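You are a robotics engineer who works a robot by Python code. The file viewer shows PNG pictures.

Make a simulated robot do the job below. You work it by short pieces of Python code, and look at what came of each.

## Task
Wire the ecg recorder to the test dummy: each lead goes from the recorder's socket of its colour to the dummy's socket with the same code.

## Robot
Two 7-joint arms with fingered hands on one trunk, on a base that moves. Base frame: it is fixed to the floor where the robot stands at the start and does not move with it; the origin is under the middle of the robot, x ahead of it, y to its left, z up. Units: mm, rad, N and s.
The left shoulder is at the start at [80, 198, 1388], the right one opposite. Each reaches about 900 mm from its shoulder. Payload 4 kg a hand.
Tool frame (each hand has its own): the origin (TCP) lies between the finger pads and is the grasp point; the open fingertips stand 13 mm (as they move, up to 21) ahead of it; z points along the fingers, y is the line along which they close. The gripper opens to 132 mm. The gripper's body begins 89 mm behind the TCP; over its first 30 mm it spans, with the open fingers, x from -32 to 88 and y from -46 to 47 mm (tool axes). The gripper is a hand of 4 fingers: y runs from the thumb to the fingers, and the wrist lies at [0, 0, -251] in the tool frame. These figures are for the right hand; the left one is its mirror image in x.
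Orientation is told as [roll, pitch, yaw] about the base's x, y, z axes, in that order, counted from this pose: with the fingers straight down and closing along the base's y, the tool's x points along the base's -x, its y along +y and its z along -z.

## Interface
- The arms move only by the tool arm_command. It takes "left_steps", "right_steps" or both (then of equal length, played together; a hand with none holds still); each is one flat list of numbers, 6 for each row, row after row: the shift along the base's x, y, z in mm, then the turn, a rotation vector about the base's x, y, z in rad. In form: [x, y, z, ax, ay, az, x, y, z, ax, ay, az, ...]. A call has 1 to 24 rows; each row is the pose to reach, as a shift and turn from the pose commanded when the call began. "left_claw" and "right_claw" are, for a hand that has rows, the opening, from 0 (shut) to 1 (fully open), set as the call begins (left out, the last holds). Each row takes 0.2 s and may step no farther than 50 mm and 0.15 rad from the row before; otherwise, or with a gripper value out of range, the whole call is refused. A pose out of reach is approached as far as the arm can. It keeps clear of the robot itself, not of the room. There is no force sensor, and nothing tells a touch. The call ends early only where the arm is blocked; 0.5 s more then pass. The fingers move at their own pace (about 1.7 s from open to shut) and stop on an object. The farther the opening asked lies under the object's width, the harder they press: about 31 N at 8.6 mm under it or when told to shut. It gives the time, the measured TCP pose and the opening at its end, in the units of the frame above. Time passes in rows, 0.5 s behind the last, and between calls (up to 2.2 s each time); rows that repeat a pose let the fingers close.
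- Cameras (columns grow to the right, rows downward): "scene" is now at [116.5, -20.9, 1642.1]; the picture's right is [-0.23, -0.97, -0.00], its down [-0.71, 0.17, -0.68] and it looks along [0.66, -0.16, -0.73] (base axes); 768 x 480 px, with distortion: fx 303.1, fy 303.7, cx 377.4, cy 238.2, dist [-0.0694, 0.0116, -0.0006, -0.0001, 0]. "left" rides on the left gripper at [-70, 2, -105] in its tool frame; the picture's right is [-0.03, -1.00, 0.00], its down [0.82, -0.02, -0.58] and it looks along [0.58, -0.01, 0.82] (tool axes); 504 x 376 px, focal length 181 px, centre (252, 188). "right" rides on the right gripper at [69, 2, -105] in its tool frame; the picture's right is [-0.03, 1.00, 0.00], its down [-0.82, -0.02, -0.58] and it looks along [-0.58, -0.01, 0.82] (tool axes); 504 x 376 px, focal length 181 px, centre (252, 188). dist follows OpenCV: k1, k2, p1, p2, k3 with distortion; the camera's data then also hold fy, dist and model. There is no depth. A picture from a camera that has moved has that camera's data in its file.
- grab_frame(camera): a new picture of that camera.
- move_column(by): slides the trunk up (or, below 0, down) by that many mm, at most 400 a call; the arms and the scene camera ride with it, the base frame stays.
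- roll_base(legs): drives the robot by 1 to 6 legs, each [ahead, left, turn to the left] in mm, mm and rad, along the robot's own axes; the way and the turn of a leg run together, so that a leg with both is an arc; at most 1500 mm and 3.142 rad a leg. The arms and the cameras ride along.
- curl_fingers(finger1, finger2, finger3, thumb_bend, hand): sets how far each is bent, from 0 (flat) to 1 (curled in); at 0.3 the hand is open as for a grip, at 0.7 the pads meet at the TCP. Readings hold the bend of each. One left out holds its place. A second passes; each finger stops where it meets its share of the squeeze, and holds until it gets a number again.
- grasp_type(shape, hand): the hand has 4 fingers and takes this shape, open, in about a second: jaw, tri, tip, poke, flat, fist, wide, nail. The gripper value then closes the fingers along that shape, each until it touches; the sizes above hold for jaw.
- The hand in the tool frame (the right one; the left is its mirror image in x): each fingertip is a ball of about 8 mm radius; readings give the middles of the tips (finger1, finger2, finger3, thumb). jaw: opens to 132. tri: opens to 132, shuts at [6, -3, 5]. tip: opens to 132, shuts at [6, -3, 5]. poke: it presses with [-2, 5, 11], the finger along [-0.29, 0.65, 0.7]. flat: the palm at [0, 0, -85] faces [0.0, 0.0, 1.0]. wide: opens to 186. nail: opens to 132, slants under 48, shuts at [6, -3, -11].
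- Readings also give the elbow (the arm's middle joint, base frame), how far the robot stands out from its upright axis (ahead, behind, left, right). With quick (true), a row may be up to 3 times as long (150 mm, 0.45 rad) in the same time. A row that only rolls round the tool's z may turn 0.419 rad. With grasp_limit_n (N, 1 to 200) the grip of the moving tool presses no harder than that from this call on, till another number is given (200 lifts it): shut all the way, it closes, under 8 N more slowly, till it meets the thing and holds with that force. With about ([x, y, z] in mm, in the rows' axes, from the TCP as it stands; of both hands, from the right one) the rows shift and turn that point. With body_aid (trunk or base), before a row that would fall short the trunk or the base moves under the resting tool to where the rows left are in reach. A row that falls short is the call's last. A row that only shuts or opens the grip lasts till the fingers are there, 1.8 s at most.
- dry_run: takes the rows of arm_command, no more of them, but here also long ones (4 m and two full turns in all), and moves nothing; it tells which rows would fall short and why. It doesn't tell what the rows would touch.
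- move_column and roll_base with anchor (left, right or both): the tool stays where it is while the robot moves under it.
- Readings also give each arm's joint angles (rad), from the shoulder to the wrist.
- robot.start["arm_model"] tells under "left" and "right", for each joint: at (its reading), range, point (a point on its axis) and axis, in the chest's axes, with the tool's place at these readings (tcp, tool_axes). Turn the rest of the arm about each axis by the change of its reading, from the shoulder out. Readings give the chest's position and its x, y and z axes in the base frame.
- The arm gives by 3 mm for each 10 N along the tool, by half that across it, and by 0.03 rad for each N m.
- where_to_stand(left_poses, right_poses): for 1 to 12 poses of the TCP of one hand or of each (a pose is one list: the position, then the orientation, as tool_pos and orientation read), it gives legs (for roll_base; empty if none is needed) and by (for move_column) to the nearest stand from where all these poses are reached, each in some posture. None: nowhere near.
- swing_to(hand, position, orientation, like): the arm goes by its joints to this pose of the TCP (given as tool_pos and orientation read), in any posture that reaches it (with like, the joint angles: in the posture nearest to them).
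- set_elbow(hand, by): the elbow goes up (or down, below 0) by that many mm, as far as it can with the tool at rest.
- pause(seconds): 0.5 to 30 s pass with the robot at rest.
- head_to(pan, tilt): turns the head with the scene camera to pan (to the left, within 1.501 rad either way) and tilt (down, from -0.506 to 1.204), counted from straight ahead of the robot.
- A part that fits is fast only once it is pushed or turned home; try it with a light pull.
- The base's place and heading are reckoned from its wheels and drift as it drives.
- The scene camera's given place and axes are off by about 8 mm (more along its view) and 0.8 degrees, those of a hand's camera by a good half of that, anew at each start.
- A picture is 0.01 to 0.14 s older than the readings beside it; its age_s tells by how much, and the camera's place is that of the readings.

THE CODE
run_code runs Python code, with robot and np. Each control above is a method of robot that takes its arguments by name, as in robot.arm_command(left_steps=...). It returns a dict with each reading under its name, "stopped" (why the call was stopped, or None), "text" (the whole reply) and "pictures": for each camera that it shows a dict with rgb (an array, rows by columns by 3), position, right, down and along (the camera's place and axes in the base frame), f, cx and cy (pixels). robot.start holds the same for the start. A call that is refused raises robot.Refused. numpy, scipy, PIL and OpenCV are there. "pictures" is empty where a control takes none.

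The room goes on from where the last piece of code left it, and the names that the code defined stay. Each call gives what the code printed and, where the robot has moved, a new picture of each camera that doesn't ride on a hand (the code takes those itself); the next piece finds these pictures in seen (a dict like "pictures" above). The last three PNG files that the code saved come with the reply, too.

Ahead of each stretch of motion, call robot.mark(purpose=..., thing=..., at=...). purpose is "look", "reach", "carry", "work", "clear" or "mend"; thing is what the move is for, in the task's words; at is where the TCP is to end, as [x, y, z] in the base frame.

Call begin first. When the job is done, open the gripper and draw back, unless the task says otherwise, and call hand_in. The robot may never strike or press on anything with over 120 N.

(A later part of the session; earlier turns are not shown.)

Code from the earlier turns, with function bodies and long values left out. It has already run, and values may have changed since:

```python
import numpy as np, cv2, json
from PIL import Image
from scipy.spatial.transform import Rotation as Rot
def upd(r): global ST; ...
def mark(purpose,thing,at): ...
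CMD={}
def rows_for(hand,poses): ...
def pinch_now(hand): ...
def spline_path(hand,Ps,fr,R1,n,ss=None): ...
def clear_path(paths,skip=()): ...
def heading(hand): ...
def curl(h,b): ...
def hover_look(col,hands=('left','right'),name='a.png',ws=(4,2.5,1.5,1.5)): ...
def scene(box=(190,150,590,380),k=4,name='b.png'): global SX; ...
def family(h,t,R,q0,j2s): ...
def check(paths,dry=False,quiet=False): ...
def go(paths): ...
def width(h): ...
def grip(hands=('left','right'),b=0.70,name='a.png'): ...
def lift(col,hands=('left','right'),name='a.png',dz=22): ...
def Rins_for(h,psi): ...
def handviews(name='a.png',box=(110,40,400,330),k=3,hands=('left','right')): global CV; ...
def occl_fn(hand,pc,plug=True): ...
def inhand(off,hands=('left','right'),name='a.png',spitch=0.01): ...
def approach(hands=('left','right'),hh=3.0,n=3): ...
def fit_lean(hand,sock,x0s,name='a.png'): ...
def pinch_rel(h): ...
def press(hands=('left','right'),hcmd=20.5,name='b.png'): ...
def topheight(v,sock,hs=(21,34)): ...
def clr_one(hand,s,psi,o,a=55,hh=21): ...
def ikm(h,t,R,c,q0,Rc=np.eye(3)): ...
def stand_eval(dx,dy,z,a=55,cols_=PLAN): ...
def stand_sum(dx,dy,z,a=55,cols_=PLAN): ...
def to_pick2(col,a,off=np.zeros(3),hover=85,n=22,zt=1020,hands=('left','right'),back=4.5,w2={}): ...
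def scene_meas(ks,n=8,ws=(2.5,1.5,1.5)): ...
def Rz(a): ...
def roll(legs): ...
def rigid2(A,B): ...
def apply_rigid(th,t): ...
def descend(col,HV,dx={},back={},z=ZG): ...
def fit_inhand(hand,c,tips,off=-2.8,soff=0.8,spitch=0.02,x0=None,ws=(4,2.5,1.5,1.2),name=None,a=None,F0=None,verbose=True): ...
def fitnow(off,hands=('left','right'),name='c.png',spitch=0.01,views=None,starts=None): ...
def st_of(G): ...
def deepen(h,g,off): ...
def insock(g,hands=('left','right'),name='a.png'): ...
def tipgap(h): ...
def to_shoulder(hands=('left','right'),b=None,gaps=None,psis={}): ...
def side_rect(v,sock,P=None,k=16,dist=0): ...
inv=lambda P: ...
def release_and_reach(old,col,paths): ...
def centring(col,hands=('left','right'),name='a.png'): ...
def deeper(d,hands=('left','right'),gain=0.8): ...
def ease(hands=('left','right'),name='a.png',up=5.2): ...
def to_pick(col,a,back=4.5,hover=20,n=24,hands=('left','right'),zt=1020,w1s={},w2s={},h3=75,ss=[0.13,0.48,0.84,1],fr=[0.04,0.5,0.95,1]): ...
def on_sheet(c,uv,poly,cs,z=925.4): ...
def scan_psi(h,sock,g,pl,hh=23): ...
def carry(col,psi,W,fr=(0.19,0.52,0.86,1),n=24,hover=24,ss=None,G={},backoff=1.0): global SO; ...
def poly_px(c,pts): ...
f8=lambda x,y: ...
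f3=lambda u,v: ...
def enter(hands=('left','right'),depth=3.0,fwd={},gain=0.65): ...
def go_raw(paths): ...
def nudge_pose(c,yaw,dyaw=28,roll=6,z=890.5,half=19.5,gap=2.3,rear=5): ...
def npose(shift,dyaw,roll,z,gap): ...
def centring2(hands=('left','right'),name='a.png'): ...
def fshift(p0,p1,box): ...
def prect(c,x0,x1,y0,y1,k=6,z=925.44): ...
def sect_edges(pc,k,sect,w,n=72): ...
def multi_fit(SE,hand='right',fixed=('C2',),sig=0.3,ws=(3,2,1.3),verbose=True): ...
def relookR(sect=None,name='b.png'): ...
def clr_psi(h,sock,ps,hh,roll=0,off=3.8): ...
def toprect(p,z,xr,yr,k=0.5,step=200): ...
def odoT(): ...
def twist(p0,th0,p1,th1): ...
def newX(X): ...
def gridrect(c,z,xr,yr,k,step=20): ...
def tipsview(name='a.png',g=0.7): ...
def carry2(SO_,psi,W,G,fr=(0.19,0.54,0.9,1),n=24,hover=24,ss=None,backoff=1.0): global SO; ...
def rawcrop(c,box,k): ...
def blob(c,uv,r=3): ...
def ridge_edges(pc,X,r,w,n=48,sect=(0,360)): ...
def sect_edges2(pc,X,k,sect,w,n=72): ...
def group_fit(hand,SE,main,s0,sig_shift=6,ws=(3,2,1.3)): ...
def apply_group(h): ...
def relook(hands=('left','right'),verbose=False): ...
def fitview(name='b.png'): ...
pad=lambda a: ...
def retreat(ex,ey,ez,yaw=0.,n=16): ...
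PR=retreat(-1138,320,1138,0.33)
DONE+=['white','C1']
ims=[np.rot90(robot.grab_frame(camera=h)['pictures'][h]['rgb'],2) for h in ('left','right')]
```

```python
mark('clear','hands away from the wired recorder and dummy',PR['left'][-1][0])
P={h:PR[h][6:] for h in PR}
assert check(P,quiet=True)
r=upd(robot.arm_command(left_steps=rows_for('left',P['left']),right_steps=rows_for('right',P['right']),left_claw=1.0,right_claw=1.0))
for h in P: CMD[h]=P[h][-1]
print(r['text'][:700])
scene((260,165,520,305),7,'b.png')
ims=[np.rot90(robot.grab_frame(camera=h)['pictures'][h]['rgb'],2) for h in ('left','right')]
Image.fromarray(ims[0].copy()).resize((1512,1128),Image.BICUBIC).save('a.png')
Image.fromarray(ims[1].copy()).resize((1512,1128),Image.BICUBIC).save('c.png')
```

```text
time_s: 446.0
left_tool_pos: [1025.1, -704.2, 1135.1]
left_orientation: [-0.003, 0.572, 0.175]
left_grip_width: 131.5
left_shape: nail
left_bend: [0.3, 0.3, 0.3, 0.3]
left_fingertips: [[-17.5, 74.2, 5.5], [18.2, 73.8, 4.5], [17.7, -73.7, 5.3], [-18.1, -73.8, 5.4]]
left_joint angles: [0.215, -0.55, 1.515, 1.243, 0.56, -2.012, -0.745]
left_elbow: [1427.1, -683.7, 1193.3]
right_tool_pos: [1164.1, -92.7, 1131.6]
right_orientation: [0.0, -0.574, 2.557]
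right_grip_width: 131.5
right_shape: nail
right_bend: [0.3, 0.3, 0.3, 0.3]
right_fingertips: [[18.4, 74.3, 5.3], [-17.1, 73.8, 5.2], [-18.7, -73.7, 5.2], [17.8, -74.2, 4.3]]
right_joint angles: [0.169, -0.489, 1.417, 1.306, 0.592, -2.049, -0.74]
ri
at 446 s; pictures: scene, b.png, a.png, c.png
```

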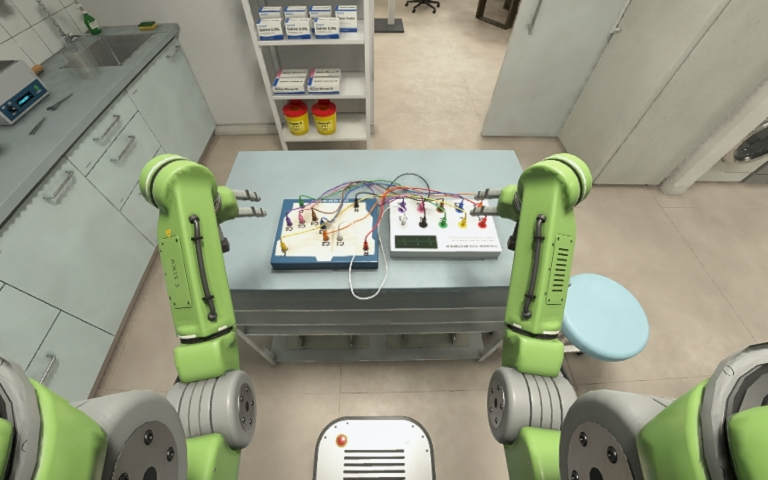

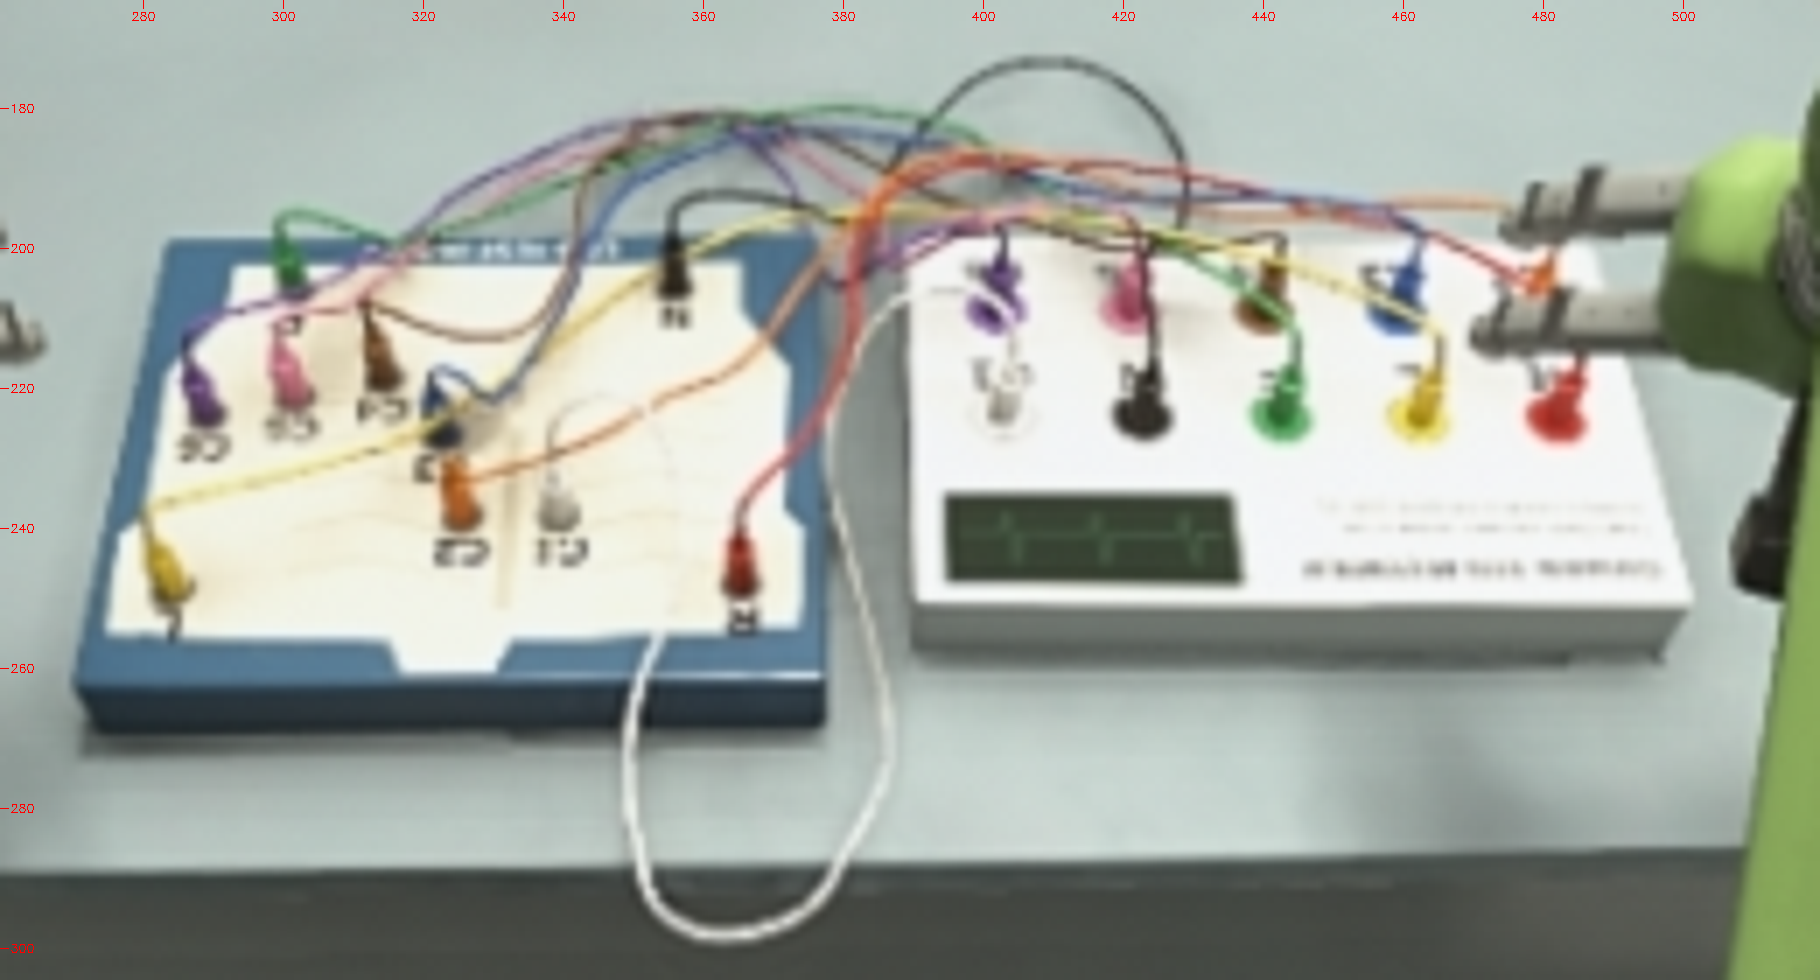

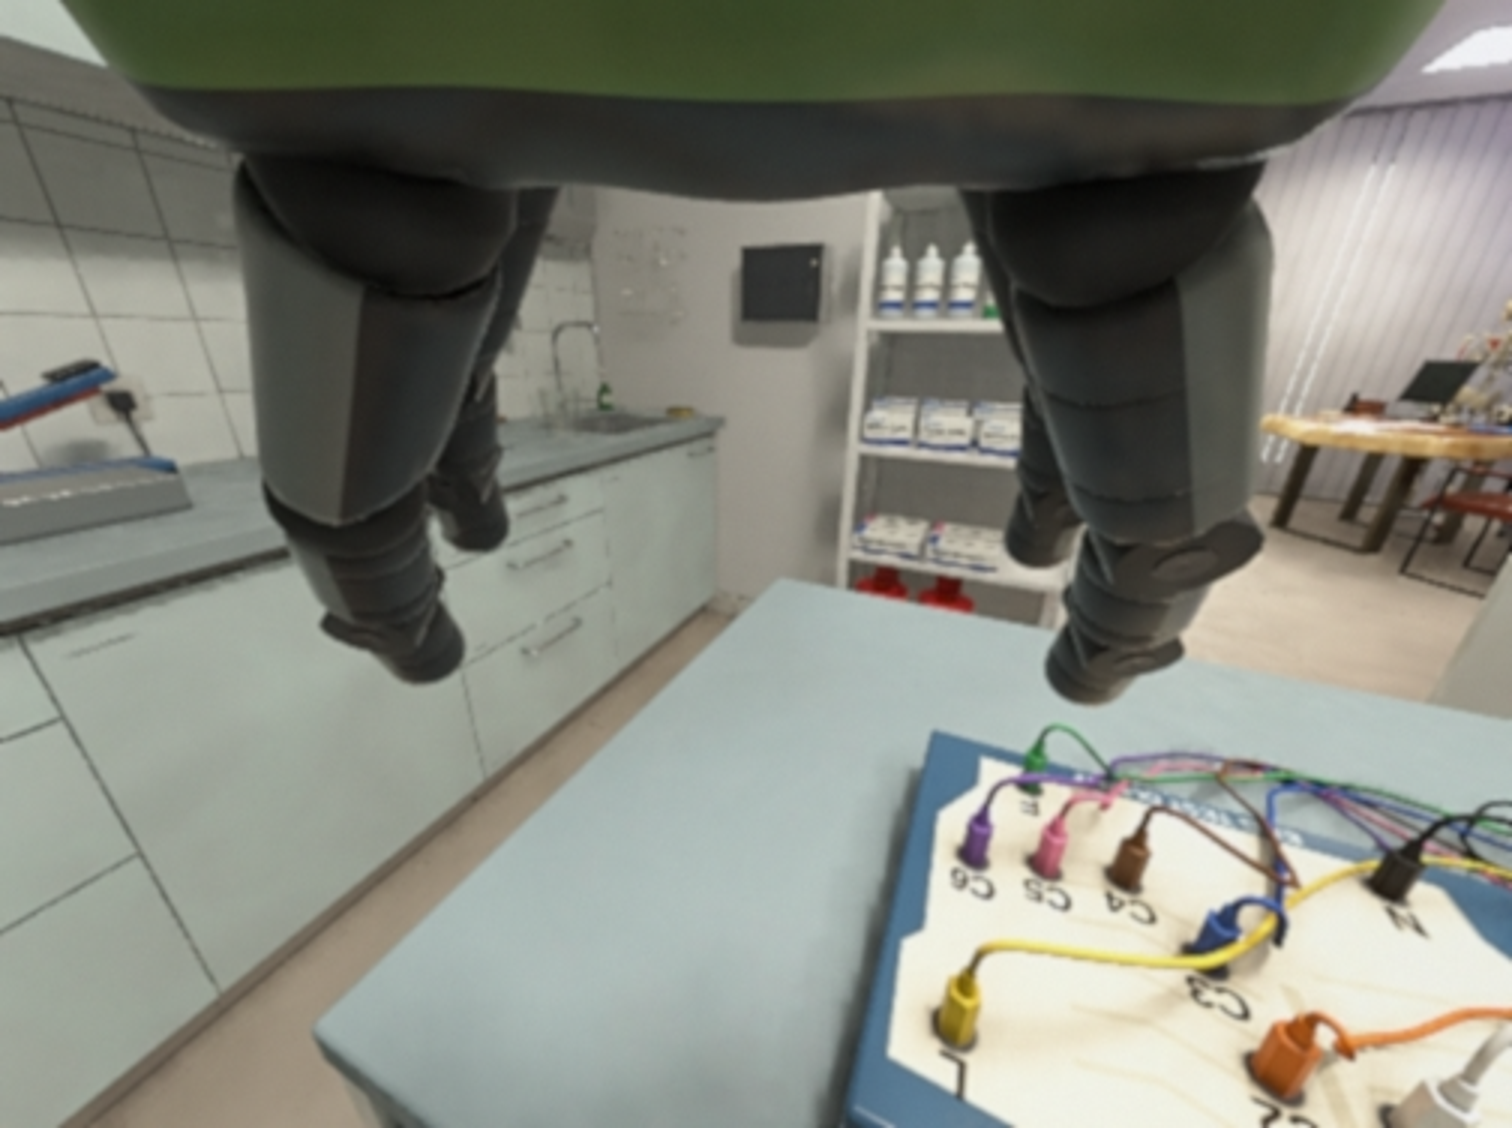

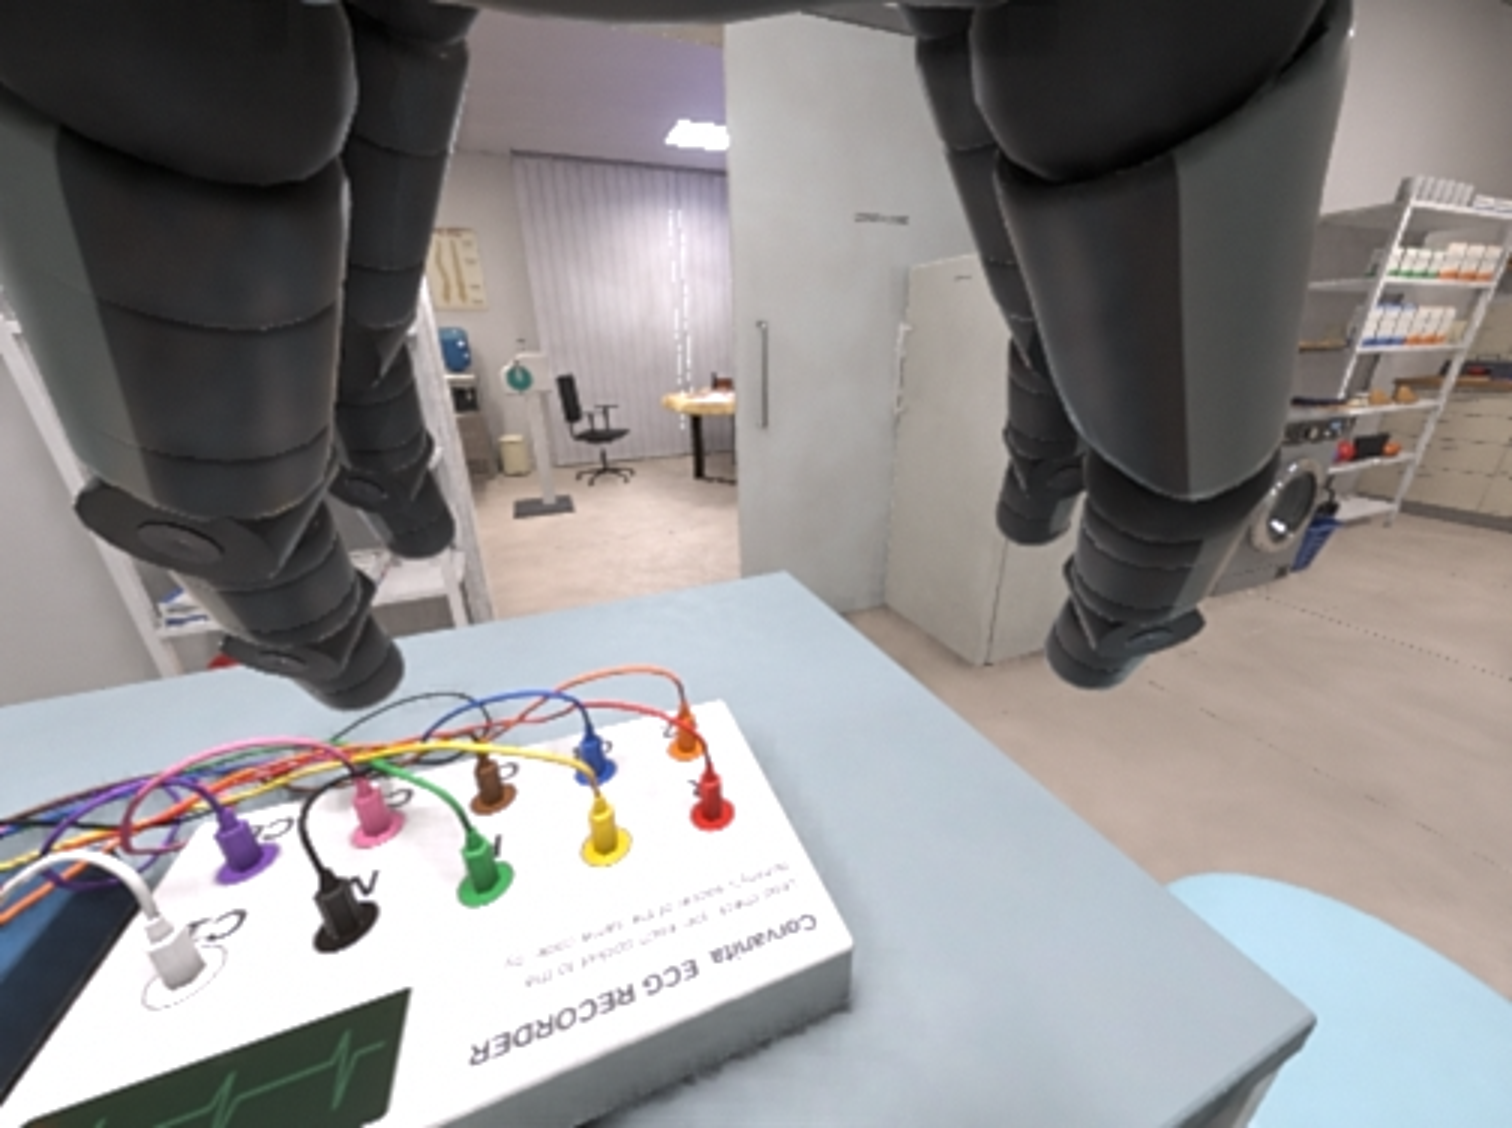

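```python
def avg(h,n=6): return np.mean([robot.grab_frame(camera=h)['pictures'][h]['rgb'].astype(float) for _ in range(n)],0).astype(np.uint8)
L_=np.rot90(avg('left'),2).copy(); R_=np.rot90(avg('right'),2).copy()
Image.fromarray(L_).crop((295,232,504,376)).resize((209*8,144*8),Image.LANCZOS).save('a.png')
Image.fromarray(R_).crop((30,220,260,345)).resize((230*8,125*8),Image.LANCZOS).save('c.png')
```

```text
at 446 s; pictures: a.png, c.png
```

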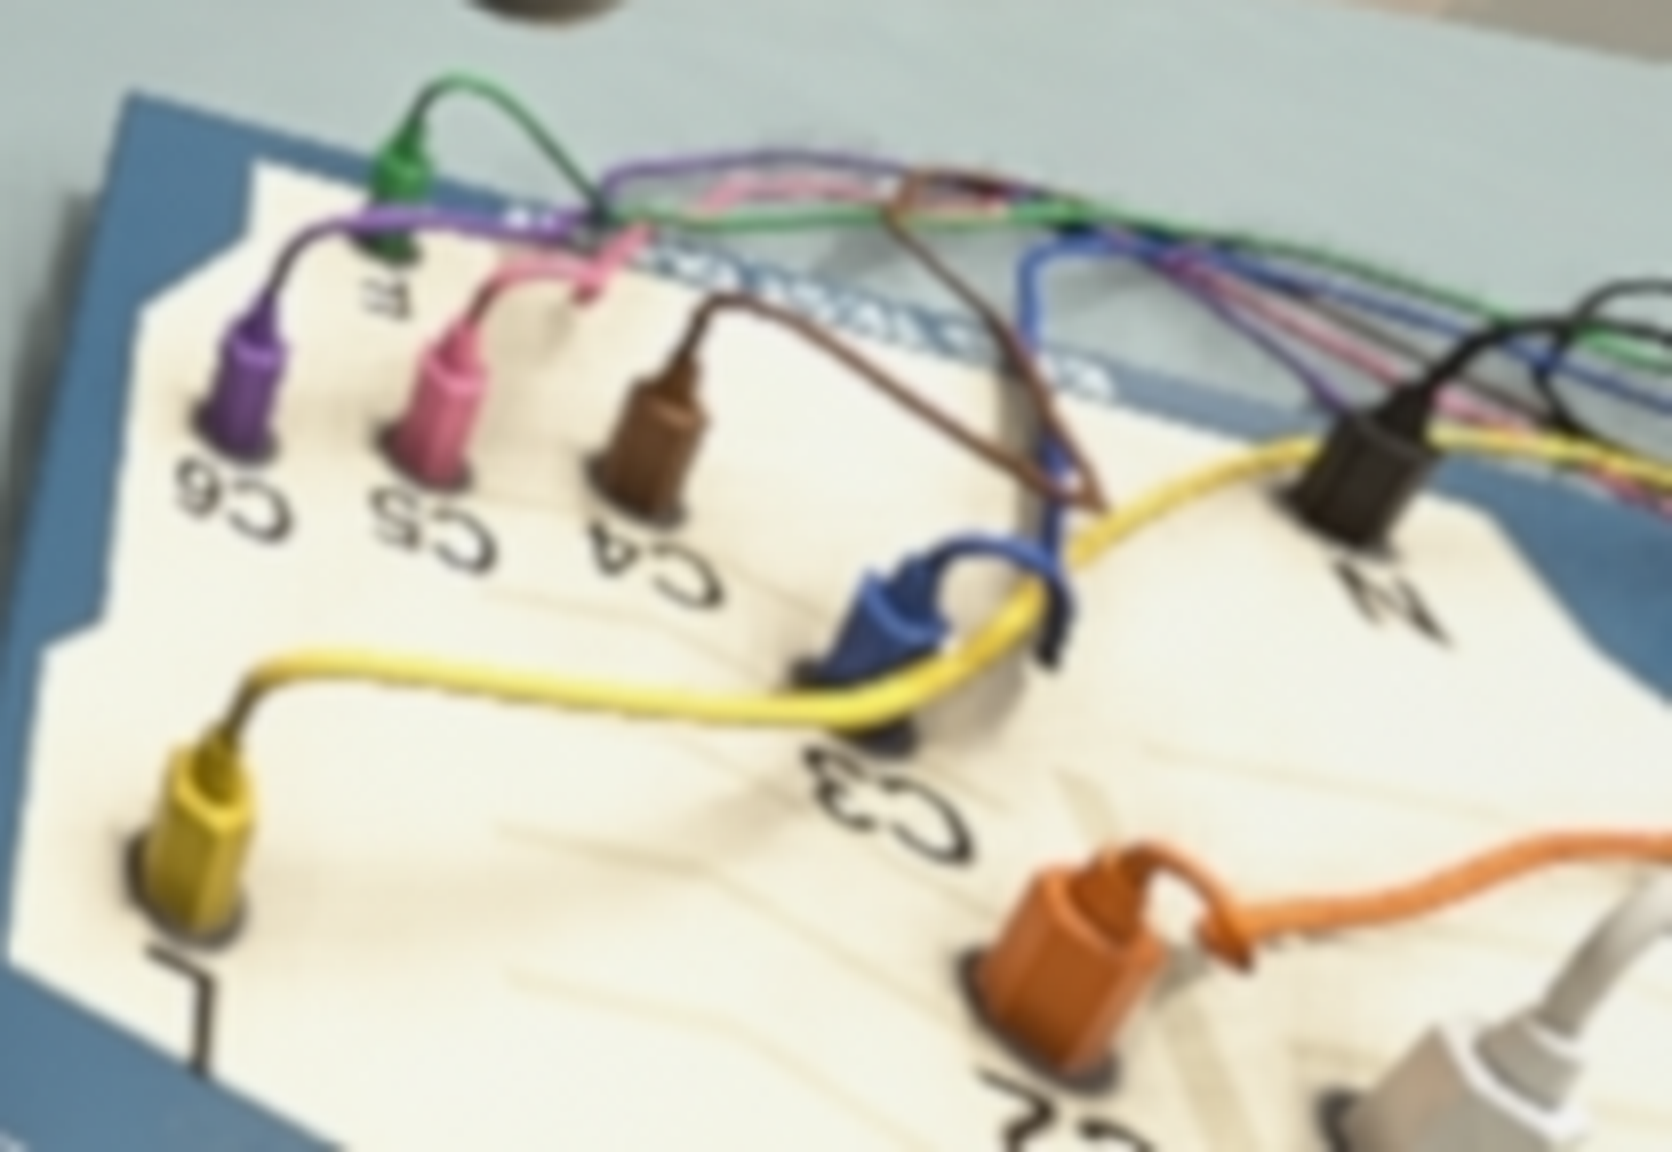

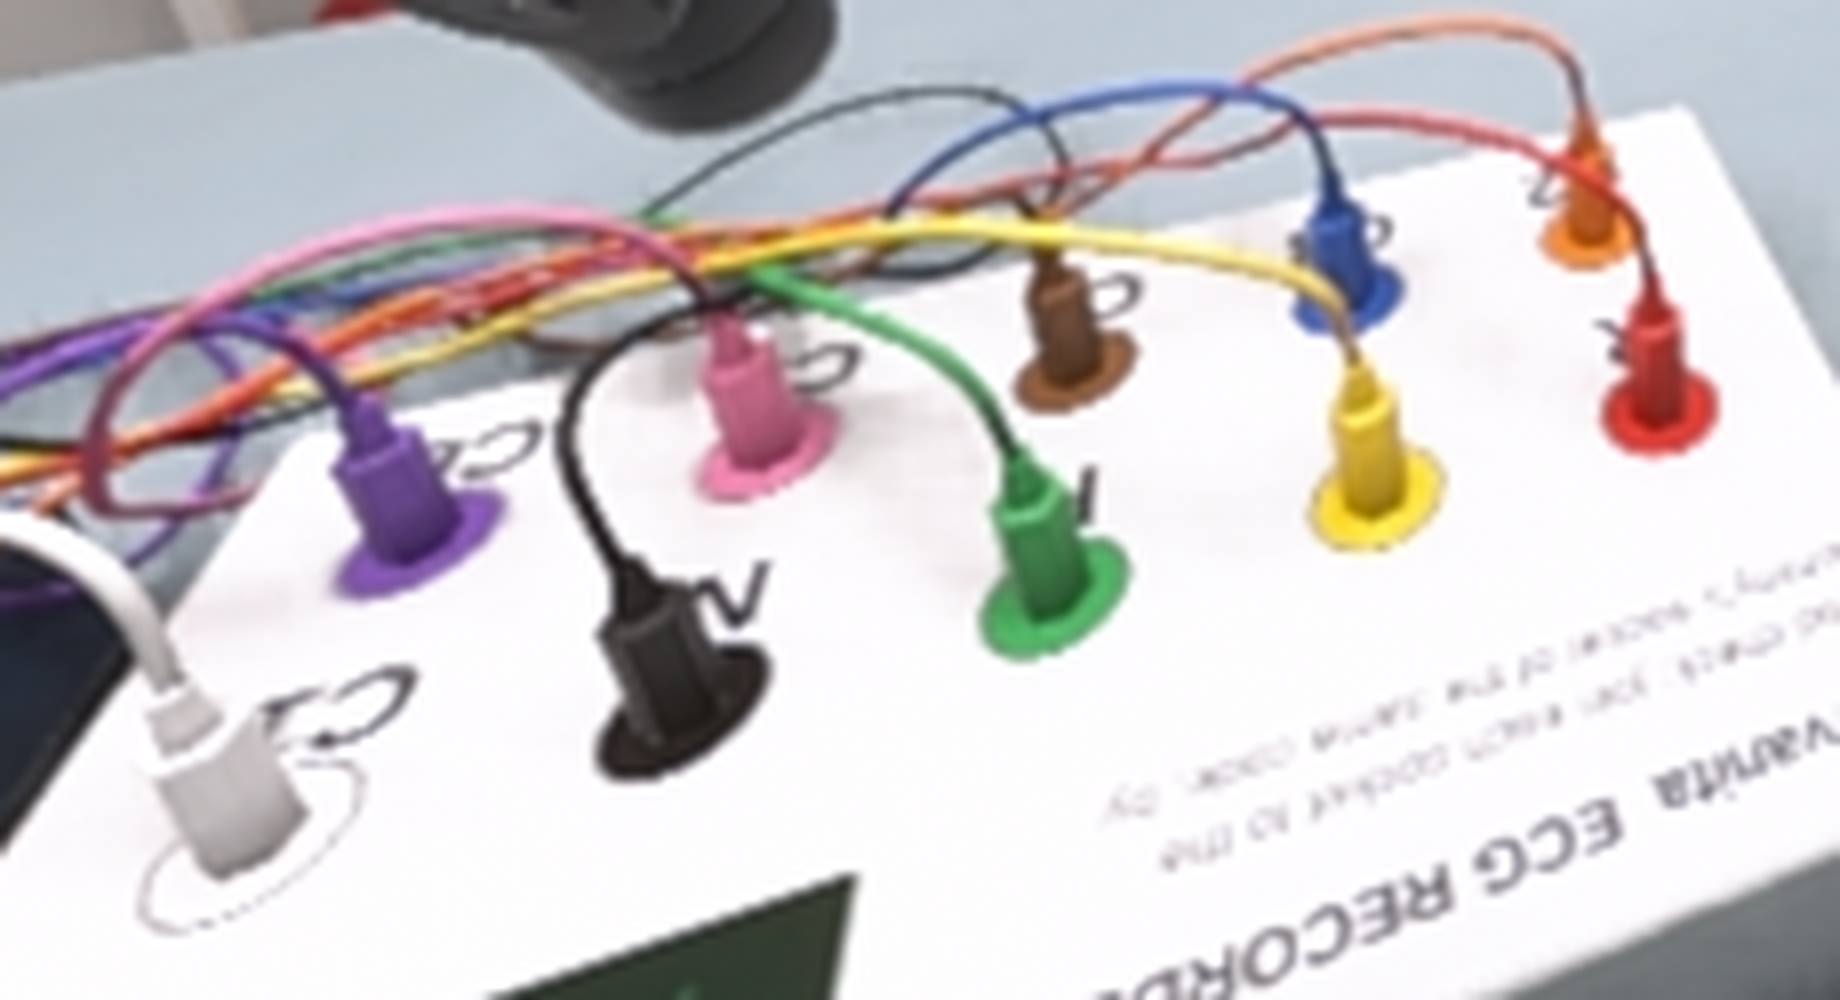

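Request:
hand_in()

```text
Handed in.
```

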